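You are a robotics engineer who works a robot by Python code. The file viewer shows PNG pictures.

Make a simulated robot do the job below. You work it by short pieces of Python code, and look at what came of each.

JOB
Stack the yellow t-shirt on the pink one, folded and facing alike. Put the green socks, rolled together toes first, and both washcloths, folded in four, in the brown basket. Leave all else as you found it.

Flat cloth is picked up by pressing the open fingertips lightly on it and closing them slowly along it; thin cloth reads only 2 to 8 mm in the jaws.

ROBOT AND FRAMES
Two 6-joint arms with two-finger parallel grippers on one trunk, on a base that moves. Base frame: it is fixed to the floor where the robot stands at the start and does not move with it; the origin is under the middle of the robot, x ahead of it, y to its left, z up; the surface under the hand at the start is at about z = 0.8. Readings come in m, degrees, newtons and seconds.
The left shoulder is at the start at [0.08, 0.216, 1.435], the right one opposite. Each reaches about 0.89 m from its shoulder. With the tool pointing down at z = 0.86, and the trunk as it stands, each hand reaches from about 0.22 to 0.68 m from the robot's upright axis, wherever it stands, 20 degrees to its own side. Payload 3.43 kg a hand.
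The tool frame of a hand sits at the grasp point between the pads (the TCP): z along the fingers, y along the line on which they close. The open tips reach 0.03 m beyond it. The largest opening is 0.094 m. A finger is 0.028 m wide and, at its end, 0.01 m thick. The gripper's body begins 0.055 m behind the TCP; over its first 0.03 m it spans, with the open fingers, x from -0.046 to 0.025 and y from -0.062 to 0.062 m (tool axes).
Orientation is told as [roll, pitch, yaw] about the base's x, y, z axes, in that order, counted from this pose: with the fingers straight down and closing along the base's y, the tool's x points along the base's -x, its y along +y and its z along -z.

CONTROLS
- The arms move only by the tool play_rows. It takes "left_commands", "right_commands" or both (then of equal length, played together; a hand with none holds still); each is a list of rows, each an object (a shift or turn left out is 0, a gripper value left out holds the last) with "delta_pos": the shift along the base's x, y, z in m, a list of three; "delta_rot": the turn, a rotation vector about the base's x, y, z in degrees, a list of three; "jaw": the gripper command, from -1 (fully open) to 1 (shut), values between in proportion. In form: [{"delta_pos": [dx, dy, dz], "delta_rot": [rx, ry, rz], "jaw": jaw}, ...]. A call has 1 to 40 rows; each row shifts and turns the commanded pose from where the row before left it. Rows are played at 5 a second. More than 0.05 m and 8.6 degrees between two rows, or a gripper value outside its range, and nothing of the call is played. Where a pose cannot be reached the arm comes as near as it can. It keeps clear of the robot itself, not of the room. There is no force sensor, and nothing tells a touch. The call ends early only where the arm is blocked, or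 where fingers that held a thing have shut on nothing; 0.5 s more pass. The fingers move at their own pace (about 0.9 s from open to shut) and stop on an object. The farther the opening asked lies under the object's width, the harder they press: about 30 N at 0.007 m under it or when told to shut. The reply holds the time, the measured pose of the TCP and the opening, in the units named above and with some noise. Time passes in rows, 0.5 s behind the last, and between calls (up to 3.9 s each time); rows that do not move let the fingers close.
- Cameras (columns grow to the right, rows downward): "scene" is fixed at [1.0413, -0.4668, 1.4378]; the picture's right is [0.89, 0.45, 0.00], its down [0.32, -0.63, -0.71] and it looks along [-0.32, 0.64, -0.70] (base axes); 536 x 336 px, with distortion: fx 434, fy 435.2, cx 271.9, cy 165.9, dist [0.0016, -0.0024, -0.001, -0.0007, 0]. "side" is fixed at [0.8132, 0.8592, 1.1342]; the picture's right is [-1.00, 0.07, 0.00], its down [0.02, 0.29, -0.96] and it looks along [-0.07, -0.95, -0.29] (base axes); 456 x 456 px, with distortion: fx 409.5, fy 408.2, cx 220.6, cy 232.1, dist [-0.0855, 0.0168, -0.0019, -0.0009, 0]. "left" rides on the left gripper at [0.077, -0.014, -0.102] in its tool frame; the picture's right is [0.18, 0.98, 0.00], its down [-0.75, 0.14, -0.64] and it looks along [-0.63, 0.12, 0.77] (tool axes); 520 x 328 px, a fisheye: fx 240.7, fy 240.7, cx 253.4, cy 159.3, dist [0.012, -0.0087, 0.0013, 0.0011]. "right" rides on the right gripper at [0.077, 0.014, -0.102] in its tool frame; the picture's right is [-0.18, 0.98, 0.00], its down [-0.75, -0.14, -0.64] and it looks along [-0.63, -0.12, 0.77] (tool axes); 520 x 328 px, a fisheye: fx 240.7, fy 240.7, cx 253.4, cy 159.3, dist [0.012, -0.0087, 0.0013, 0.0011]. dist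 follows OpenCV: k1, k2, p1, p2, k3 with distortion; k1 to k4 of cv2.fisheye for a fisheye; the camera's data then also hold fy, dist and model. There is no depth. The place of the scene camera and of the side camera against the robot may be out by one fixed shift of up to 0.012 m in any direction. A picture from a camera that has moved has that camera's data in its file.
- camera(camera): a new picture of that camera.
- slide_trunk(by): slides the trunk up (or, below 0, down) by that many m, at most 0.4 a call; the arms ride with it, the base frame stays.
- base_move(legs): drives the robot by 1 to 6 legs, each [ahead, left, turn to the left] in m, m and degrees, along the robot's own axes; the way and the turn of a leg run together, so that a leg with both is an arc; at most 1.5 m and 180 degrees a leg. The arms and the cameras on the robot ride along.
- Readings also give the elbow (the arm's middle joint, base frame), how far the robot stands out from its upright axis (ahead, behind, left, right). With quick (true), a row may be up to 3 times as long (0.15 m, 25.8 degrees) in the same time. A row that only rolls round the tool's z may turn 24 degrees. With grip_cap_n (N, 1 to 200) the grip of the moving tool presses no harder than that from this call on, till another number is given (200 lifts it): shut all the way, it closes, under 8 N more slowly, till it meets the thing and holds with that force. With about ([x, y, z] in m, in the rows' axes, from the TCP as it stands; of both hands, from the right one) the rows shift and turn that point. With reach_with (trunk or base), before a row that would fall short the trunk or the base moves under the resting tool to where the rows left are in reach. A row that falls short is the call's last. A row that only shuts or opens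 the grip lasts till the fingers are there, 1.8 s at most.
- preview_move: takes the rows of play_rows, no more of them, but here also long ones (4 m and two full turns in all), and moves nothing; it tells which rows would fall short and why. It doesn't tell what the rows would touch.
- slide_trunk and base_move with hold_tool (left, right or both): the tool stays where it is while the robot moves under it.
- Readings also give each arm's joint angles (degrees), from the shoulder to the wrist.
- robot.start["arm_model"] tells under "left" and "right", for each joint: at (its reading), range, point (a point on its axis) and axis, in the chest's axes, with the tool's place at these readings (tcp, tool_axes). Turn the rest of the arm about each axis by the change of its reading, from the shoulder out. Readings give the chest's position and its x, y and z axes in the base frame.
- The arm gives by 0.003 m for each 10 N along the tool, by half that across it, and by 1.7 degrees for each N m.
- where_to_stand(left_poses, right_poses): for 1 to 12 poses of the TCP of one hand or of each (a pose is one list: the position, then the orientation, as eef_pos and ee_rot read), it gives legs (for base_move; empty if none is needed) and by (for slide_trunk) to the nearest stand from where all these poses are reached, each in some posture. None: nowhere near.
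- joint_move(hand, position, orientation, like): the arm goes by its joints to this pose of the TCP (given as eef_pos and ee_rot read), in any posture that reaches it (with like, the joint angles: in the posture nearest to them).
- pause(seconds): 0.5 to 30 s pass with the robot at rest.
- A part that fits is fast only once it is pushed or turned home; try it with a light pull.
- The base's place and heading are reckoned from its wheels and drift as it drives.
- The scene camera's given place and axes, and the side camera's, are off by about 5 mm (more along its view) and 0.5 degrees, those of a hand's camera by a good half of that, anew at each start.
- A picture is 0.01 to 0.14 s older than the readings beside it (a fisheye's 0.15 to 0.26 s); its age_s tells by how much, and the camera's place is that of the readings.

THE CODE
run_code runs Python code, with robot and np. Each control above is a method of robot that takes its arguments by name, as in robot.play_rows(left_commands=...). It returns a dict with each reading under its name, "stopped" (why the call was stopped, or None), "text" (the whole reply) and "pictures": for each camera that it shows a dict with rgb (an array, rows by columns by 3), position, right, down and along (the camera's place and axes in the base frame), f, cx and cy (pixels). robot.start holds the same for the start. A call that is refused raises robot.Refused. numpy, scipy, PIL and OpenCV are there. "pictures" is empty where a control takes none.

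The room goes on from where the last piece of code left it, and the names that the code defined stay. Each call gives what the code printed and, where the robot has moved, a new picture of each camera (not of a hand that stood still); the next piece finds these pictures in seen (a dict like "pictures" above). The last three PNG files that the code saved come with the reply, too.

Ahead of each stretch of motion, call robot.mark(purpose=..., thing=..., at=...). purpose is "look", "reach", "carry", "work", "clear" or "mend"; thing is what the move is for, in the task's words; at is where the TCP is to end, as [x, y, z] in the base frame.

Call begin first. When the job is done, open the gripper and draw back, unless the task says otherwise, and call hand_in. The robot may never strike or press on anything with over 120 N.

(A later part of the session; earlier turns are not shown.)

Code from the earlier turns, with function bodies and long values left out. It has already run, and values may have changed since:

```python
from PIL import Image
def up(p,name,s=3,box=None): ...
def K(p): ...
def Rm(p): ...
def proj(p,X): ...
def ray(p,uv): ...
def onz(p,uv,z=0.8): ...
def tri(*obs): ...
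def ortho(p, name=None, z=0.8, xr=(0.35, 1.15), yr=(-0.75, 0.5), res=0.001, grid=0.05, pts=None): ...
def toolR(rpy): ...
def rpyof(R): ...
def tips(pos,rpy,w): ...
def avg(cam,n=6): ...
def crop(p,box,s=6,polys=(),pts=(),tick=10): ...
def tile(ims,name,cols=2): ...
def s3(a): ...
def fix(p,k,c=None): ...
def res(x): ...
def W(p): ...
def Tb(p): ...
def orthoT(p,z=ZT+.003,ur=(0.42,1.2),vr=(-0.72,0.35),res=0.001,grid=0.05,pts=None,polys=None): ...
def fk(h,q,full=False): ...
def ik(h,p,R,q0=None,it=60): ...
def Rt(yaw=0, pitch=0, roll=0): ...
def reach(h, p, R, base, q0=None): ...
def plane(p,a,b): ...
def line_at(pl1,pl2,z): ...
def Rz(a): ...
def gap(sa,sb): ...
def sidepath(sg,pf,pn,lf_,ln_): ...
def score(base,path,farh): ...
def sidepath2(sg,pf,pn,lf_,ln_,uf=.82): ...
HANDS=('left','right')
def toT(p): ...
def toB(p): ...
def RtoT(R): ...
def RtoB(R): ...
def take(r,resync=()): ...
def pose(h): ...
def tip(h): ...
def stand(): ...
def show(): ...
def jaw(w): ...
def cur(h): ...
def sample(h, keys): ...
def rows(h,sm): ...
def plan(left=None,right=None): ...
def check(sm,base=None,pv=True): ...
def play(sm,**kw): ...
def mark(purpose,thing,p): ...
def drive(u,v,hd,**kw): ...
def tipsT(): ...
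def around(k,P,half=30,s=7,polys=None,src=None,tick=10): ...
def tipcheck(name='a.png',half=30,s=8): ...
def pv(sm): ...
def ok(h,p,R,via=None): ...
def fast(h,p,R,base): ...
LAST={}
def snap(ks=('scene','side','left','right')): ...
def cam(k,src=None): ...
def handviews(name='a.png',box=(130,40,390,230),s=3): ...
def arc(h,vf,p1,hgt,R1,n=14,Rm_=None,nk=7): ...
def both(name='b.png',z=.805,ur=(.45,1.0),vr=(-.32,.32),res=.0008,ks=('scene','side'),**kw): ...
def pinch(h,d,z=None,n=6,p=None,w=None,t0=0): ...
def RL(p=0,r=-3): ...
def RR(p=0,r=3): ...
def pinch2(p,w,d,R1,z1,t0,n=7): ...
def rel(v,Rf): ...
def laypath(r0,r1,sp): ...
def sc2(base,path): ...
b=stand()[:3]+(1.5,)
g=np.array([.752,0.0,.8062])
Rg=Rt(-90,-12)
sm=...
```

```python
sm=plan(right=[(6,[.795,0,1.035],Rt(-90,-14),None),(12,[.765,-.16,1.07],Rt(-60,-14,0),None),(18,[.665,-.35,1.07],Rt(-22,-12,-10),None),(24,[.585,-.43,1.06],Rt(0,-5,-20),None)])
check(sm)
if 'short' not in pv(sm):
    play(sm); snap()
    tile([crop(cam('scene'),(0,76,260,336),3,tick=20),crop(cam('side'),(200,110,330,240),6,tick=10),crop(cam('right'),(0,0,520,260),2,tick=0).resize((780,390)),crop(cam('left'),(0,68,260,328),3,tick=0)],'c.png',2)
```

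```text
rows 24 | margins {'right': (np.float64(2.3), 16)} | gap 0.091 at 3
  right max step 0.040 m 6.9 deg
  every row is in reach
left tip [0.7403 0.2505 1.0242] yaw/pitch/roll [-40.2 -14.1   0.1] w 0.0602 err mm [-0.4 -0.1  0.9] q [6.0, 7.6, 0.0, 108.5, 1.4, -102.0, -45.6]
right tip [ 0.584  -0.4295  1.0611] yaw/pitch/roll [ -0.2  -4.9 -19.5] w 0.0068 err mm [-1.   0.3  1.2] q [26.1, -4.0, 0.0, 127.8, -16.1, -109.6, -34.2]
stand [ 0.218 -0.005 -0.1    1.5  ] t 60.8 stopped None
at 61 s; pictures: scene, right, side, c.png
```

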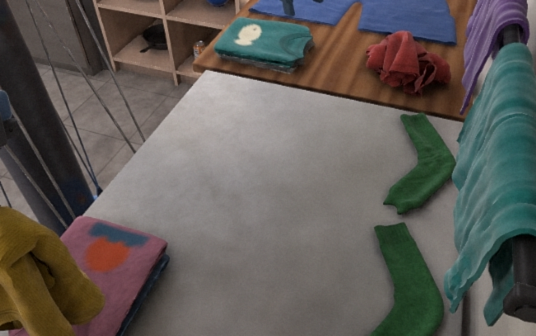

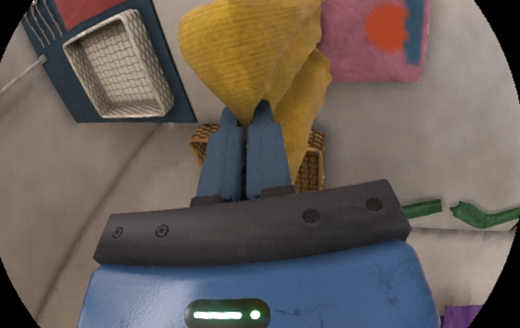

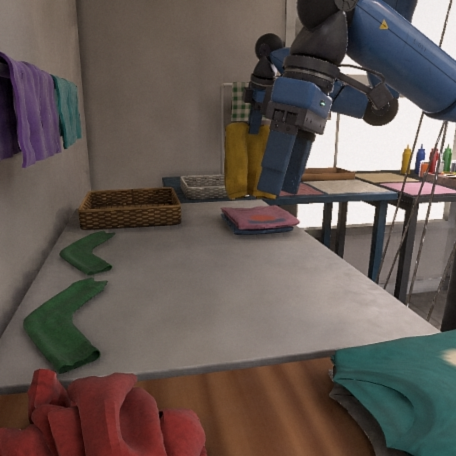

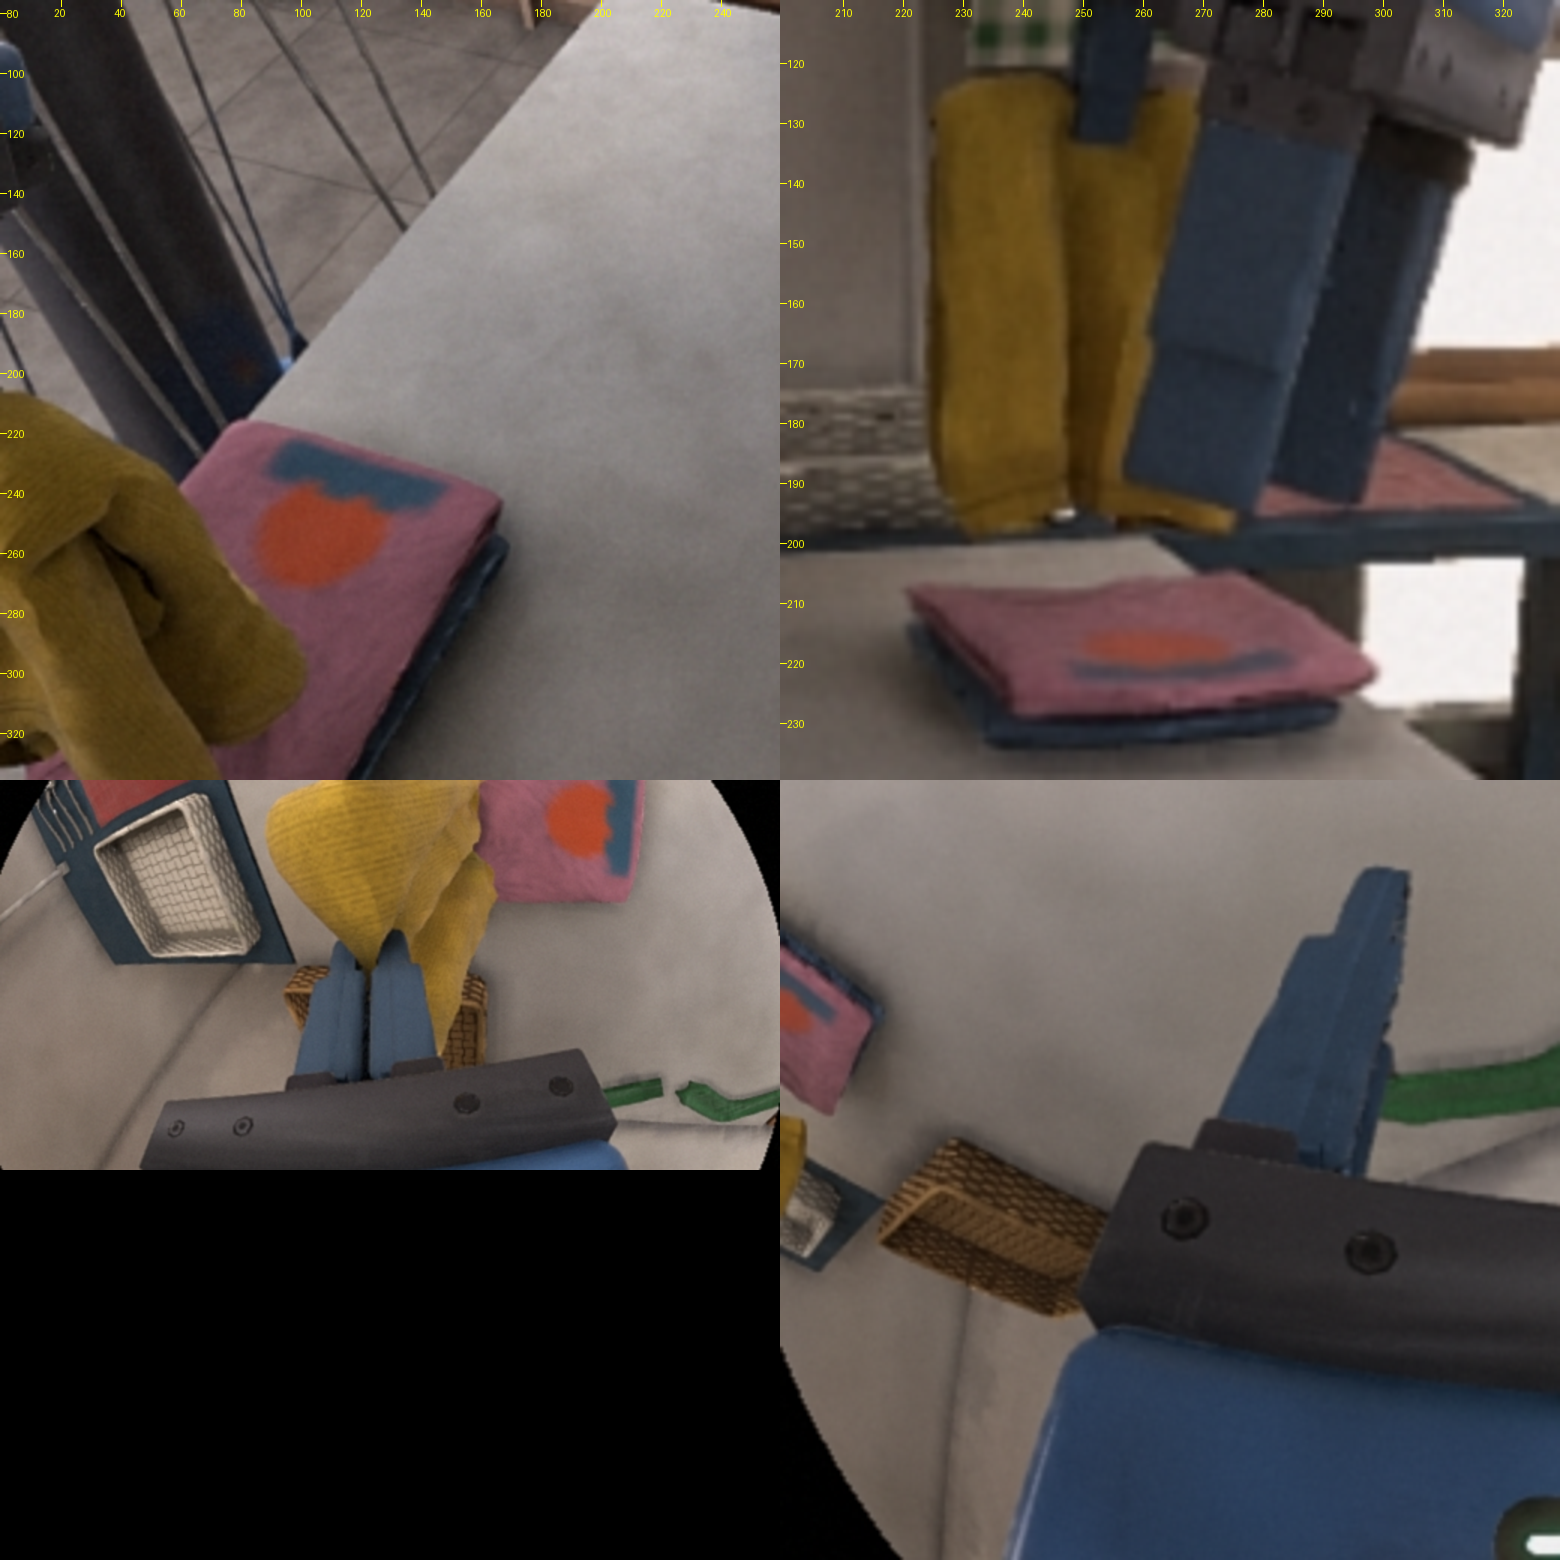

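```python
sc,sd,rc,lc=[cam(k) for k in('scene','side','right','left')]
def triT(*o): X,e=tri(*o); return Tb(X).round(3),e
print(triT((sc,(78,323)),(sd,(231,198))),triT((sc,(100,300)),(sd,(243,194))),triT((sc,(100,300)),(sd,(236,195)),(rc,(331,77))))
for z in (.86,.87,.88): print(z,[Tb(onz(rc,uv,z)).round(3).tolist() for uv in ((331,77),(320,45),(320,20))],[Tb(onz(sc,uv,z)).round(3).tolist() for uv in((78,323),(100,300))])
tile([crop(rc,(160,0,440,180),4,tick=20),crop(lc,(0,120,100,240),6,tick=20)],'a.png')
```

```text
(array([ 0.642, -0.432,  0.868]), [0.0054, 0.0054]) (array([ 0.632, -0.392,  0.877]), [0.0144, 0.0144]) (array([ 0.644, -0.393,  0.879]), [0.0058, 0.005, 0.003])
0.86 [[0.654, -0.391, 0.86], [0.606, -0.404, 0.86], [0.571, -0.402, 0.86]] [[0.631, -0.429, 0.86], [0.639, -0.39, 0.86]]
0.87 [[0.649, -0.39, 0.87], [0.602, -0.403, 0.87], [0.569, -0.401, 0.87]] [[0.637, -0.432, 0.87], [0.645, -0.394, 0.87]]
0.88 [[0.644, -0.39, 0.88], [0.599, -0.402, 0.88], [0.566, -0.4, 0.88]] [[0.643, -0.435, 0.88], [0.65, -0.397, 0.88]]
at 61 s; pictures: none, as the robot has not moved
```

```python
sm=plan(right=[(3,[.585,-.478,1.048],Rt(0,-3,-22),None),(6,[.584,-.458,1.022],Rt(0,-2,-24),None),(10,[.584,-.405,.998],Rt(1,-1,-28),None),(14,[.584,-.352,.962],Rt(1,0,-33),None)])
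check(sm)
if 'short' not in pv(sm):
    play(sm); snap()
    tile([crop(cam('scene'),(0,156,200,336),4,tick=20),crop(cam('side'),(200,130,330,250),6,tick=10),crop(cam('right'),(60,0,460,220),2,tick=0),crop(cam('left'),(0,120,100,240),6,tick=0)],'c.png',2)
```

```text
rows 14 | margins {'right': (np.float64(7.4), 1)} | gap 0.311 at 1
  right max step 0.024 m 1.3 deg
  every row is in reach
left tip [0.7407 0.2506 1.0239] yaw/pitch/roll [-40.2 -14.1   0.1] w 0.0602 err mm [-0.  -0.1  0.6] q [6.0, 7.6, 0.0, 108.5, 1.4, -102.0, -45.6]
right tip [ 0.5832 -0.3513  0.9624] yaw/pitch/roll [  1.   -0.1 -32.7] w 0.0068 err mm [-0.8  0.5  0.4] q [0.7, -11.2, 0.0, 112.0, -33.2, -98.5, -7.6]
stand [ 0.219 -0.004 -0.1    1.5  ] t 65.3 stopped None
at 65 s; pictures: scene, right, side, c.png
```

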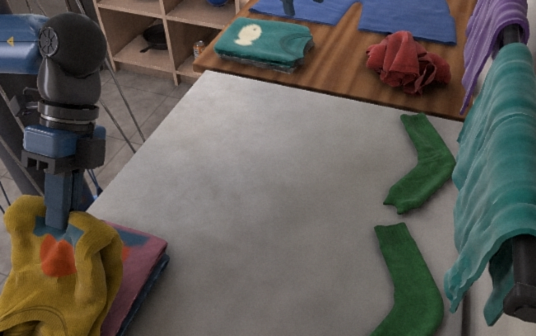

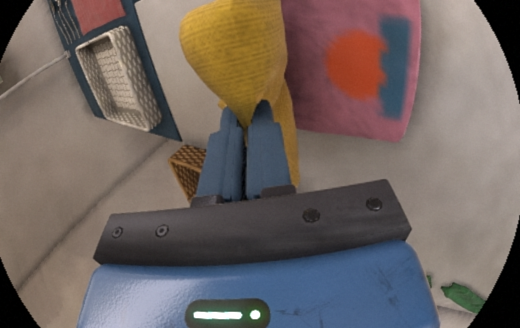

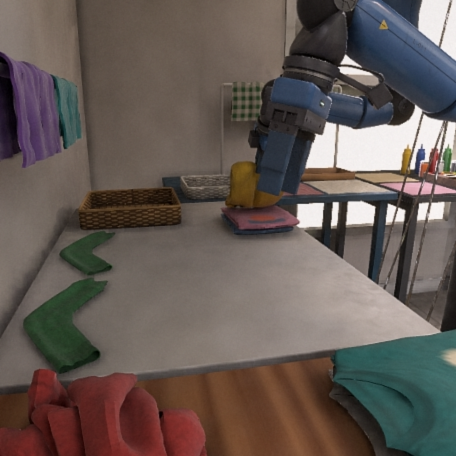

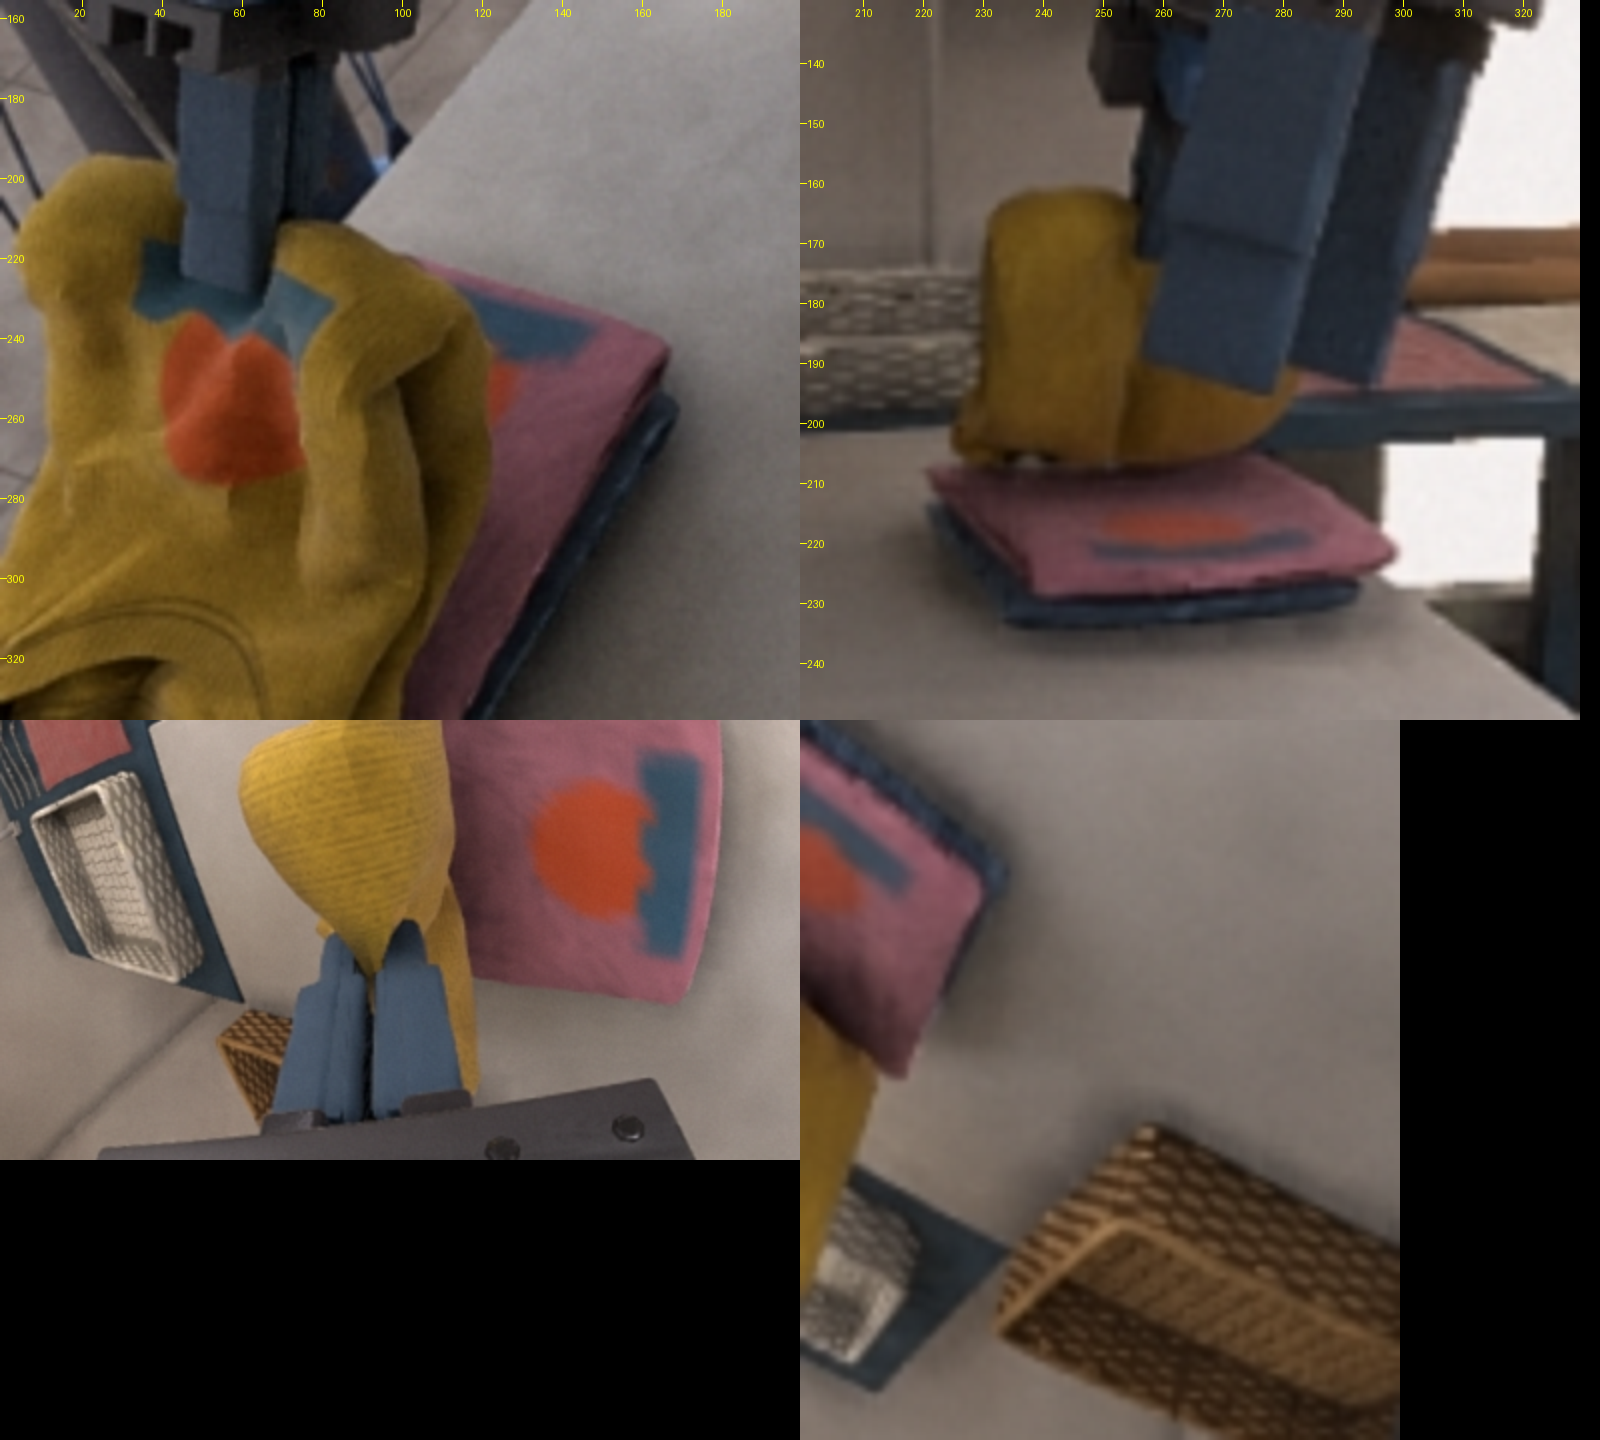

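```python
sm=plan(right=[(5,[.584,-.303,.915],Rt(1,0,-45),None),(10,[.584,-.270,.868],Rt(1,0,-56),None)])
check(sm)
if 'short' not in pv(sm):
    play(sm); snap()
    tile([crop(cam('scene'),(0,156,200,336),4,tick=20),crop(cam('side'),(200,150,330,250),6,tick=10),crop(cam('right'),(60,0,460,220),2,tick=0),crop(cam('left'),(0,100,100,220),6,tick=0)],'c.png',2)
```

```text
rows 10 | margins {'right': (np.float64(15.0), 9)} | gap 0.246 at 10
  right max step 0.016 m 2.4 deg
  every row is in reach
left tip [0.7407 0.2506 1.0239] yaw/pitch/roll [-40.2 -14.1   0.1] w 0.0602 err mm [-0.  -0.1  0.6] q [6.0, 7.6, 0.0, 108.5, 1.4, -102.0, -45.6]
right tip [ 0.5823 -0.2699  0.869 ] yaw/pitch/roll [  0.9   0.  -55.5] w 0.0065 err mm [-1.6 -0.1  1.2] q [-27.0, -1.4, 0.0, 73.1, -48.3, -100.2, 29.7]
stand [ 0.219 -0.004 -0.1    1.5  ] t 72.3 stopped None
at 72 s; pictures: scene, right, side, c.png
```

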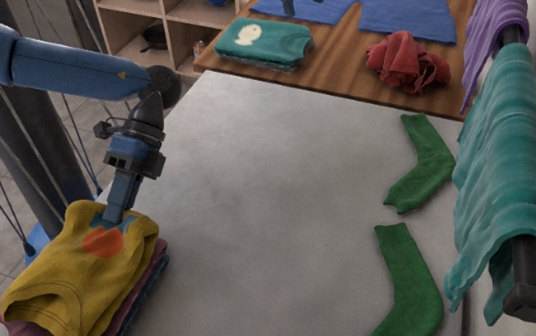

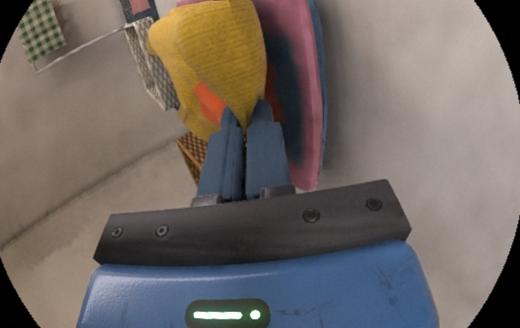

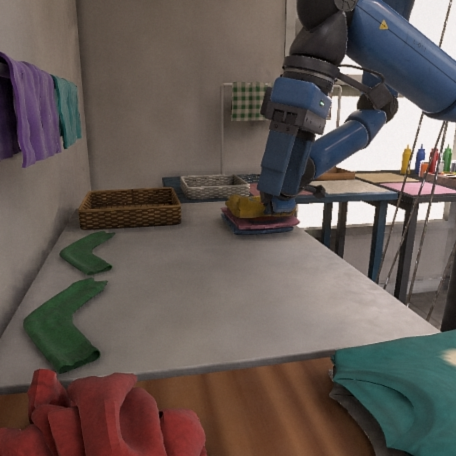

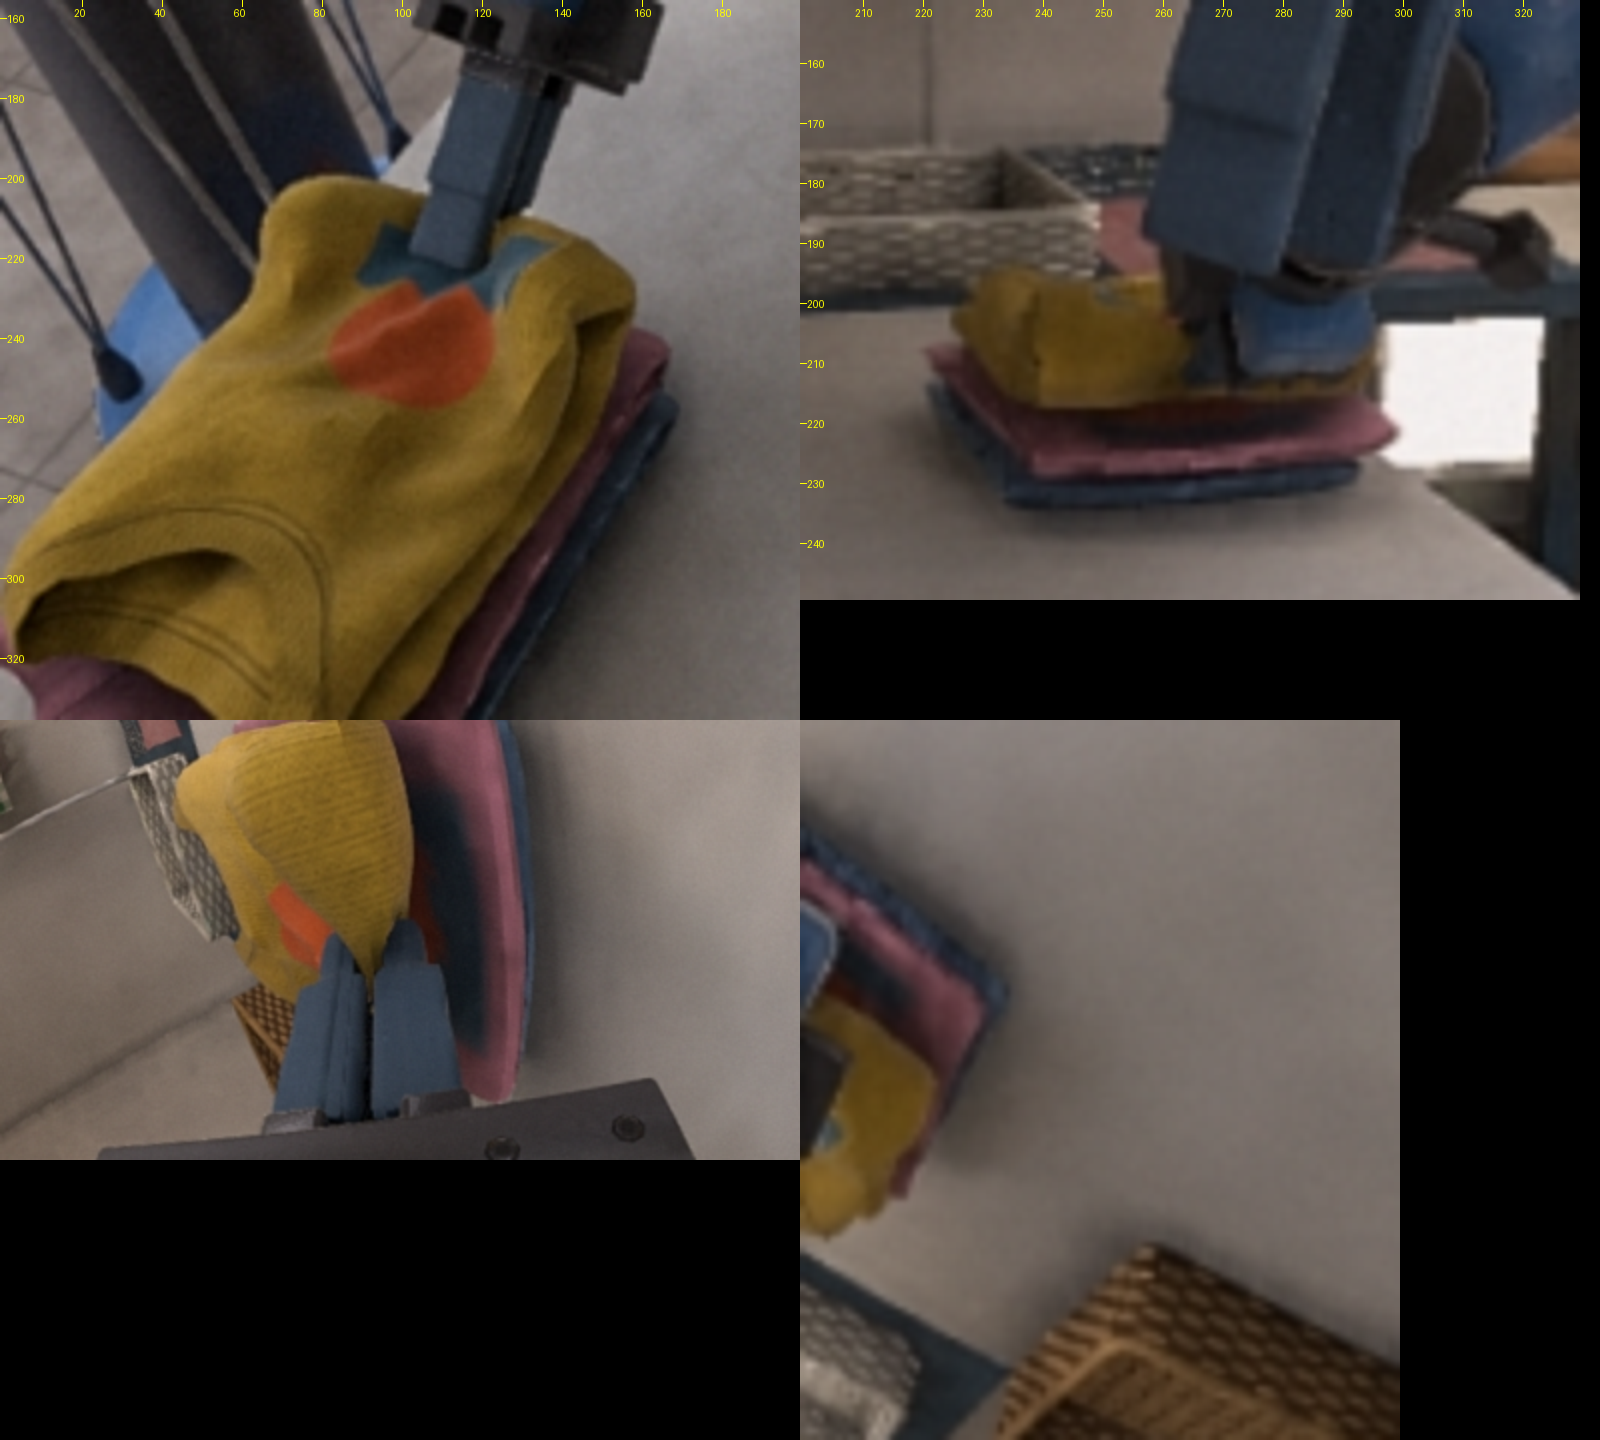

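```python
PK=[(.495,-.245),(.67,-.245),(.675,-.445),(.497,-.447)]
tile([orthoT(cam('scene'),z=z,ur=(.45,.75),vr=(-.52,-.18),res=.0005,polys=[PK]) for z in (.855,.875)]+[orthoT(cam('left'),z=z,ur=(.45,.75),vr=(-.52,-.18),res=.0005,polys=[PK]) for z in (.855,)],'a.png')
sc,sd,rc,lc=[cam(k) for k in('scene','side','right','left')]
print('far spine corner',triT((sc,(158,230)),(sd,(238,208))),'near collar tip',triT((sc,(4,320)),(rc,(150,40))))
```

```text
far spine corner (array([ 0.664, -0.265,  0.876]), [0.0014, 0.0014]) near collar tip (array([ 0.537, -0.462,  0.873]), [0.0052, 0.0052])
at 72 s; pictures: a.png
```

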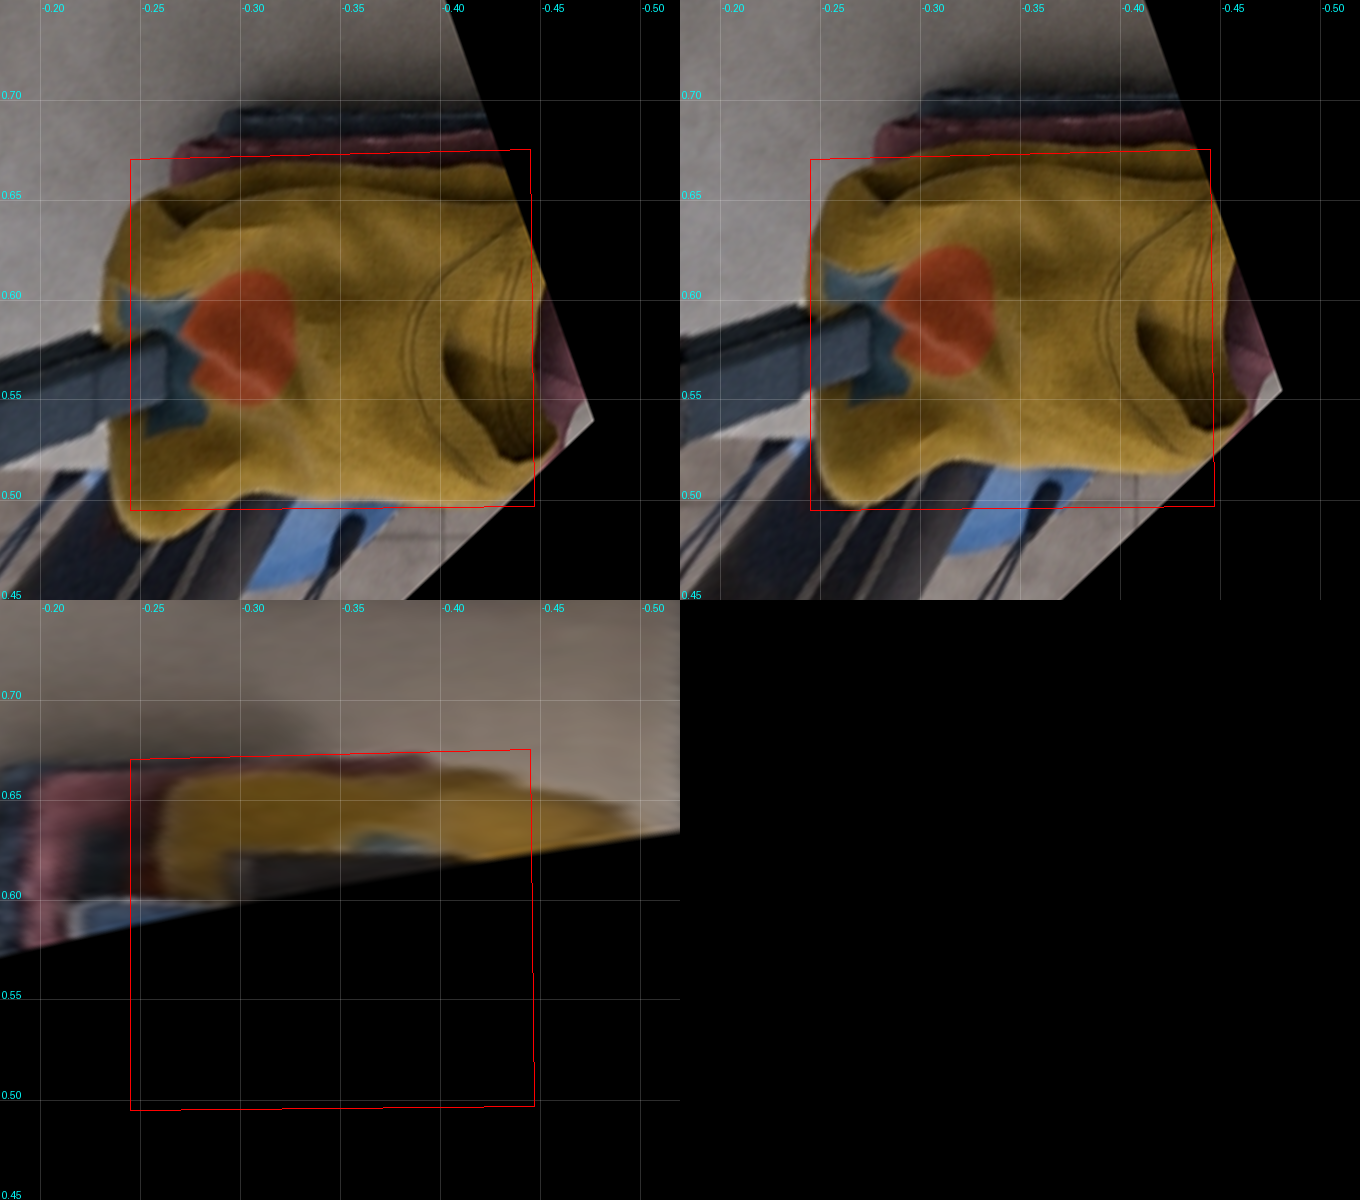

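```python
sm=plan(right=[(1,[.584,-.266,.865],None,0.0),(3,[.584,-.264,.866],None,.036),(4,[.584,-.258,.866],None,.036),(8,[.585,-.205,.872],Rt(1,0,-52),.036),(15,[.66,-.17,.96],Rt(0,-10,-20),.04)])
check(sm)
if 'short' not in pv(sm):
    mark('clear','yellow t-shirt',[.66,-.17,.96]); play(sm); snap()
    tile([crop(cam('scene'),(0,156,200,336),4,tick=20),crop(cam('side'),(200,150,330,250),6,tick=10),crop(cam('right'),(0,0,260,180),3,tick=0),orthoT(cam('scene'),z=.86,ur=(.45,.75),vr=(-.52,-.18),res=.0005,polys=[PK])],'c.png',2)
```

```text
rows 15 | margins {'right': (np.float64(9.7), 8)} | gap 0.190 at 10
  right max step 0.026 m 4.8 deg
  every row is in reach
left tip [0.7407 0.2505 1.024 ] yaw/pitch/roll [-40.2 -14.1   0.1] w 0.0602 err mm [-0.  -0.2  0.7] q [6.0, 7.6, 0.0, 108.5, 1.4, -102.0, -45.6]
right tip [ 0.6587 -0.1698  0.9615] yaw/pitch/roll [  0.  -10.  -19.5] w 0.0394 err mm [-1.3 -0.1  1.5] q [-21.9, -1.5, 0.0, 105.9, -22.2, -101.1, 15.1]
stand [ 0.219 -0.005 -0.1    1.5  ] t 76.6 stopped None
at 77 s; pictures: scene, right, side, c.png
```

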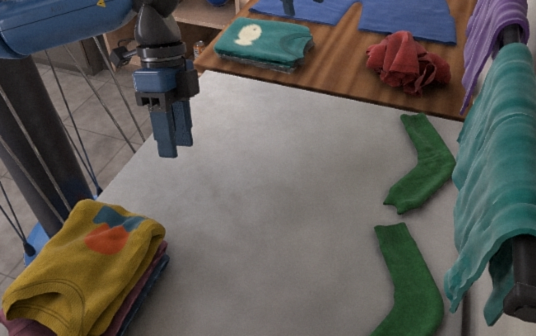

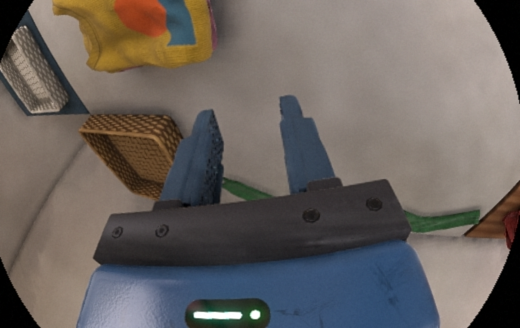

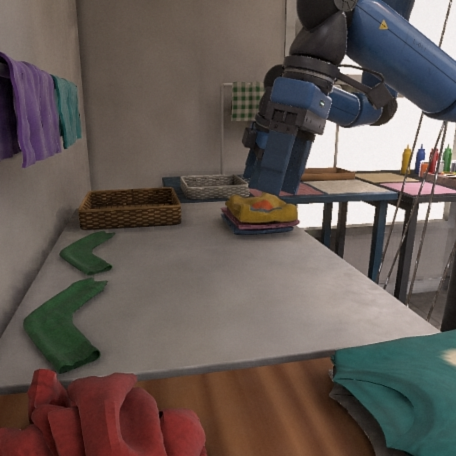

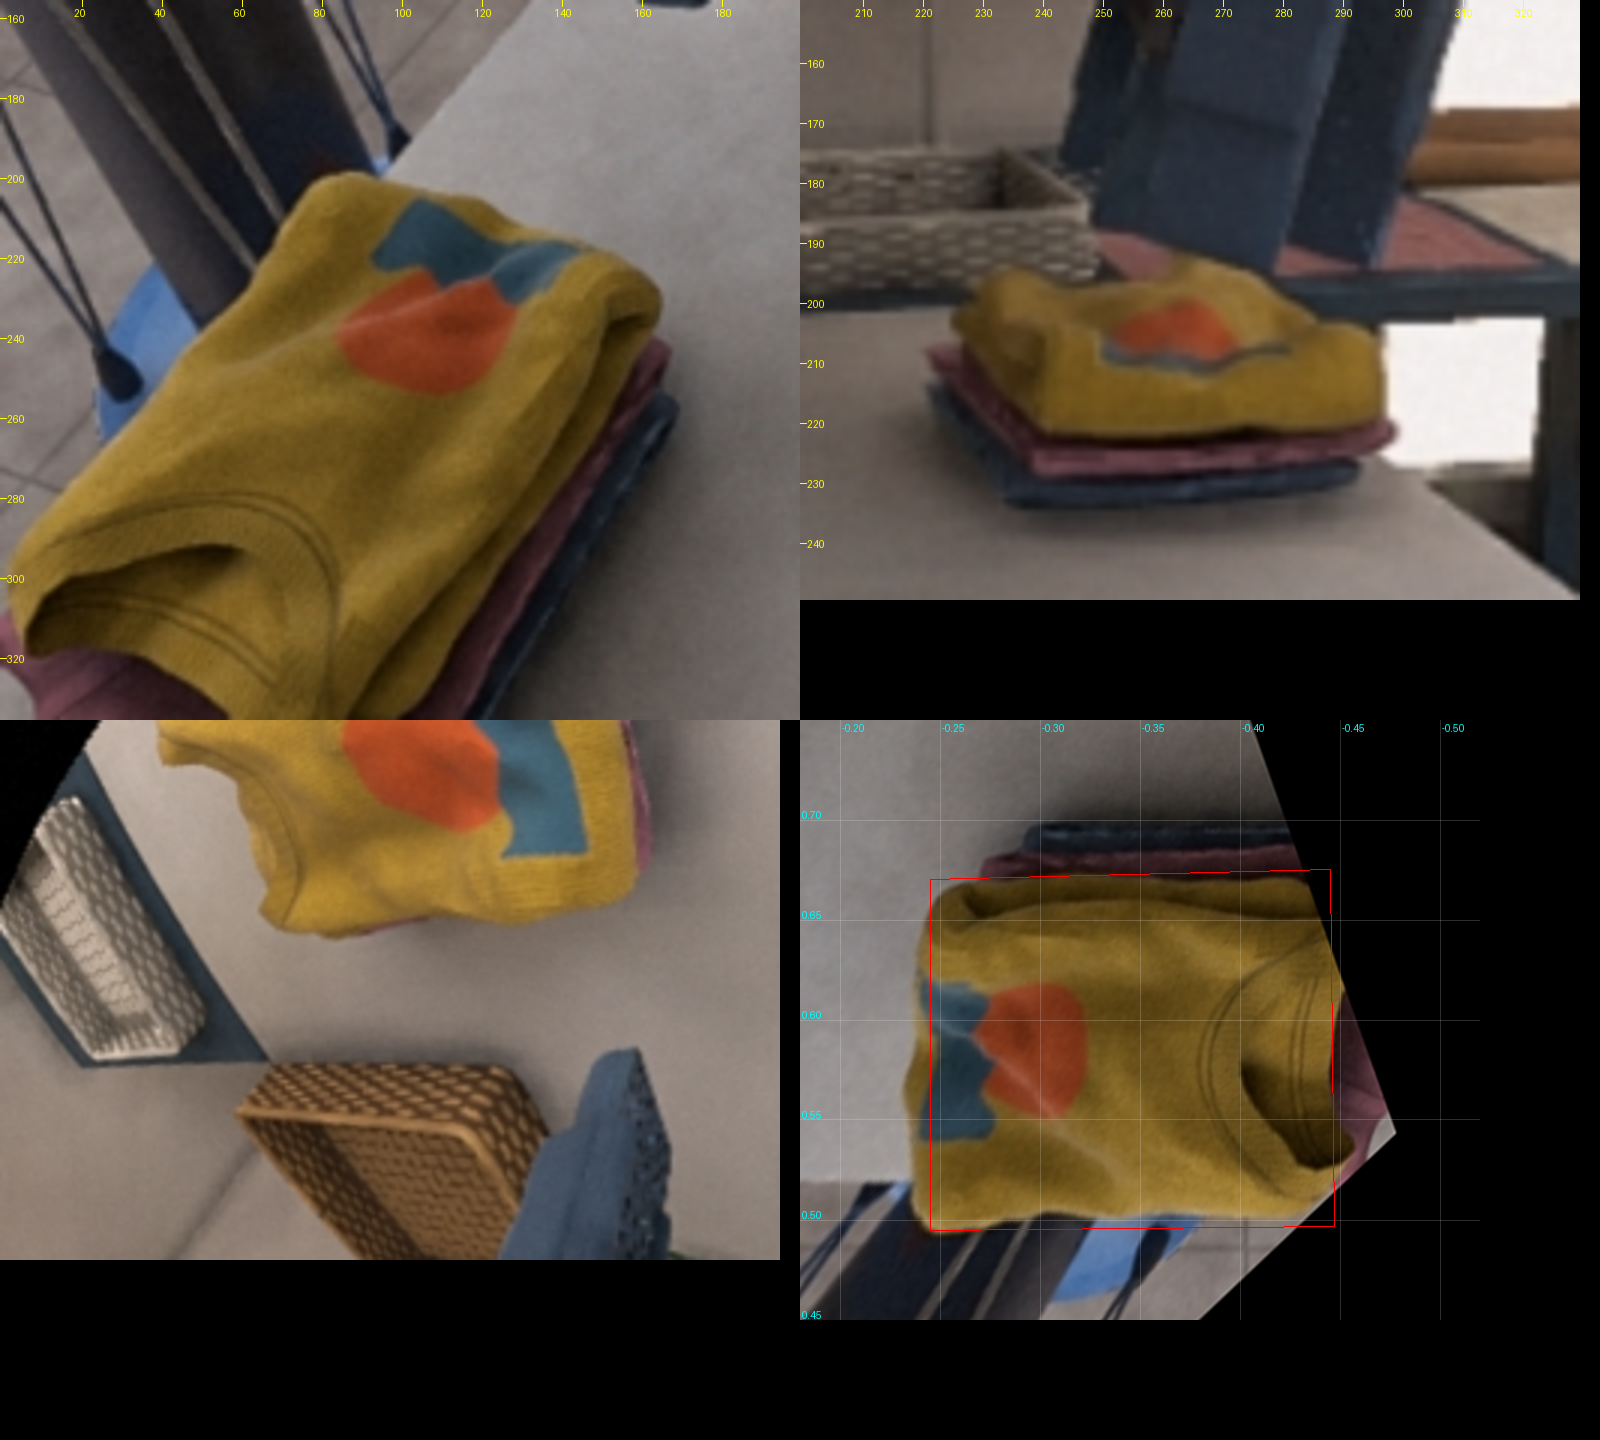

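```python
def snapavg(ks,n=5):
    for k in ks: LAST[k]=avg(k,n)
snapavg(('scene','side','right'))
sc,sd,rc=[cam(k) for k in('scene','side','right')]
print('near collar tip',triT((sc,(6,319)),(rc,(53.5,14.5))))
print('print far-low corner',triT((sc,(145,217.5)),(rc,(195,43.5))))
print('print far-up corner',triT((sc,(128,231.5)),(rc,(167.5,45))))
print('sun top',triT((sc,(103,253)),(rc,(114,10))))
def gain(im,g=1.6): return Image.fromarray(np.clip(255*(np.asarray(im)/255.)**(1/g),0,255).astype(np.uint8))
tile([gain(crop(sc,(0,256,130,336),8,tick=10)),gain(crop(sd,(210,180,310,240),10,tick=10),1.8),crop(rc,(40,0,170,85),8,tick=10)],'a.png')
```

```text
near collar tip (array([ 0.544, -0.461,  0.874]), [0.0014, 0.0014])
print far-low corner (array([ 0.635, -0.25 ,  0.879]), [0.0031, 0.0031])
print far-up corner (array([ 0.629, -0.283,  0.881]), [0.006, 0.006])
sun top (array([ 0.59 , -0.331,  0.872]), [0.013, 0.013])
at 77 s; pictures: none, as the robot has not moved
```

View /workdir/runs/start0/a.png

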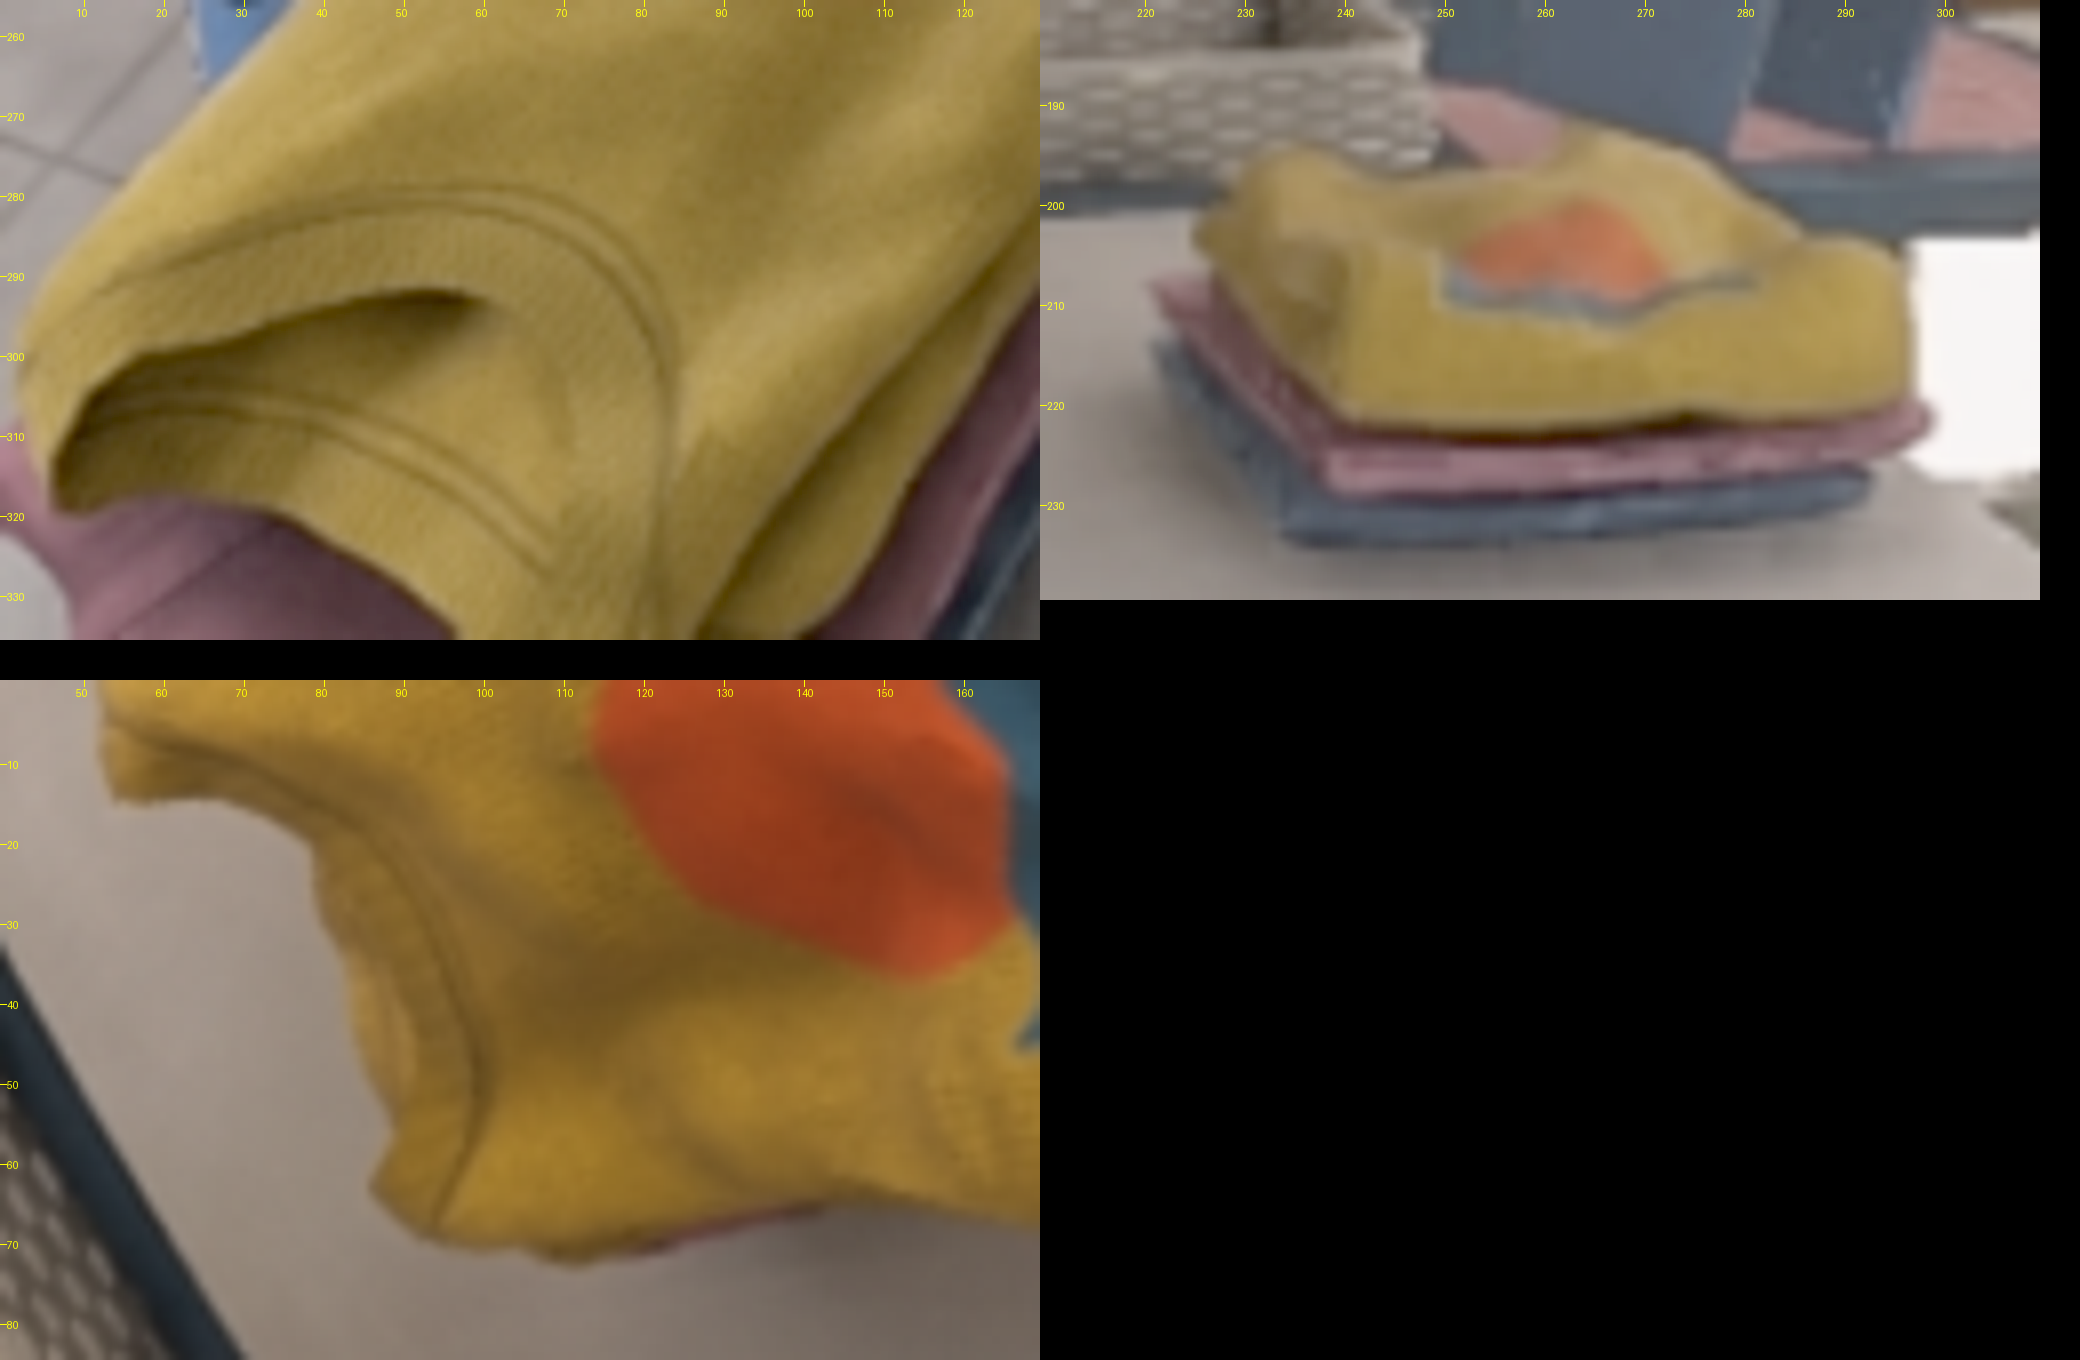

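```python
Rp=Rt(90,0,0)
sm=plan(right=[(7,[.61,-.24,.925],Rt(55,-4,-6),.094),(11,[.584,-.266,.895],Rp,.094),(15,[.584,-.266,.842],Rp,None),(17,None,None,None),(20,[.584,-.275,.90],Rp,None),(24,[.585,-.40,.915],Rp,None)],
        left=[(12,[.70,.13,.99],Rt(-26,-14,0),.046)])
check(sm)
if 'short' not in pv(sm):
    mark('work','yellow t-shirt',[.584,-.266,.842]); play(sm); snap()
    tile([crop(cam('scene'),(0,156,200,336),4,tick=20),gain(crop(cam('side'),(200,150,330,250),6,tick=10)),crop(cam('right'),(60,0,460,220),2,tick=0)],'c.png',2)
```

```text
rows 24 | margins {'left': (np.float64(13.5), 1), 'right': (np.float64(15.6), 1)} | gap 0.243 at 1
  left max step 0.011 m 1.2 deg
  right max step 0.045 m 8.9 deg
  every row is in reach
Traceback (most recent call last):
  File "code44", line 7, in <module>
    mark('work','yellow t-shirt',[.584,-.266,.842]); play(sm); snap()
                                                     ~~~~^^^^
  File "code12", line 69, in play
    r=take(robot.play_rows(**{h+'_commands':rr[h][0] for h in sm},**kw))
           ~~~~~~~~~~~~~~~^^^^^^^^^^^^^^^^^^^^^^^^^^^^^^^^^^^^^^^^^^^^^
Refused: row 8 steps farther than a row can; nothing moved
at 77 s; pictures: scene, side
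```

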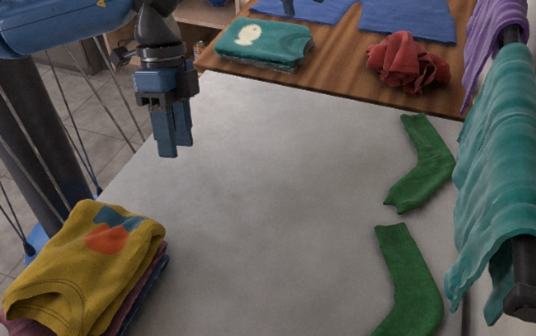

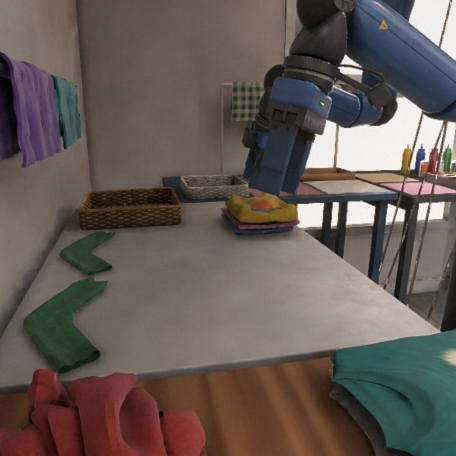

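```python
def good(sm,quick=False,verbose=True):
    okk=True; k=3 if quick else 1
    for h in sm:
        r=rows(h,sm[h])[0]
        a=[np.linalg.norm(x['delta_pos']) for x in r]; b=[np.linalg.norm(x['delta_rot']) for x in r]
        if max(a)>.0498*k or max(b)>8.55*k: print('too long step',h,np.argmax(a)+1,round(max(a),3),np.argmax(b)+1,round(max(b),1)); okk=False
    check(sm,pv=False); t=pv(sm); print(' ',t)
    return okk and 'short' not in t
sm=plan(right=[(8,[.605,-.245,.92],Rt(63,-3,-5),.094),(12,[.584,-.266,.89],Rp,.094),(16,[.584,-.266,.842],Rp,None),(17,None,None,None),(20,[.584,-.275,.90],Rp,None),(24,[.585,-.40,.915],Rp,None)],
        left=[(14,[.78,.18,1.08],Rt(-26,-16,0),.046)])
if good(sm):
    play(sm); snap()
    tile([crop(cam('scene'),(0,156,200,336),4,tick=20),gain(crop(cam('side'),(200,150,330,250),6,tick=10)),crop(cam('right'),(60,0,460,220),2,tick=0)],'c.png',2)
```

```text
rows 24 | margins {'left': (np.float64(7.3), 14), 'right': (np.float64(15.7), 1)} | gap 0.246 at 1
  left max step 0.007 m 1.0 deg
  right max step 0.045 m 7.9 deg
  every row is in reach
left tip [0.7785 0.179  1.0805] yaw/pitch/roll [-26.1 -15.8  -0. ] w 0.0459 err mm [-1.4 -1.   0.6] q [-4.3, 15.5, 0.0, 108.4, -1.2, -108.1, -22.3]
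right tip [ 0.5829 -0.3995  0.9169] yaw/pitch/roll [89.7  0.3 -0.1] w 0.0938 err mm [-2.   0.6  1.9] q [31.9, -3.0, 0.0, 102.5, -0.2, -99.7, -121.8]
stand [ 0.219 -0.004 -0.1    1.5  ] t 81.9 stopped None
at 82 s; pictures: scene, right, left, side, c.png
```

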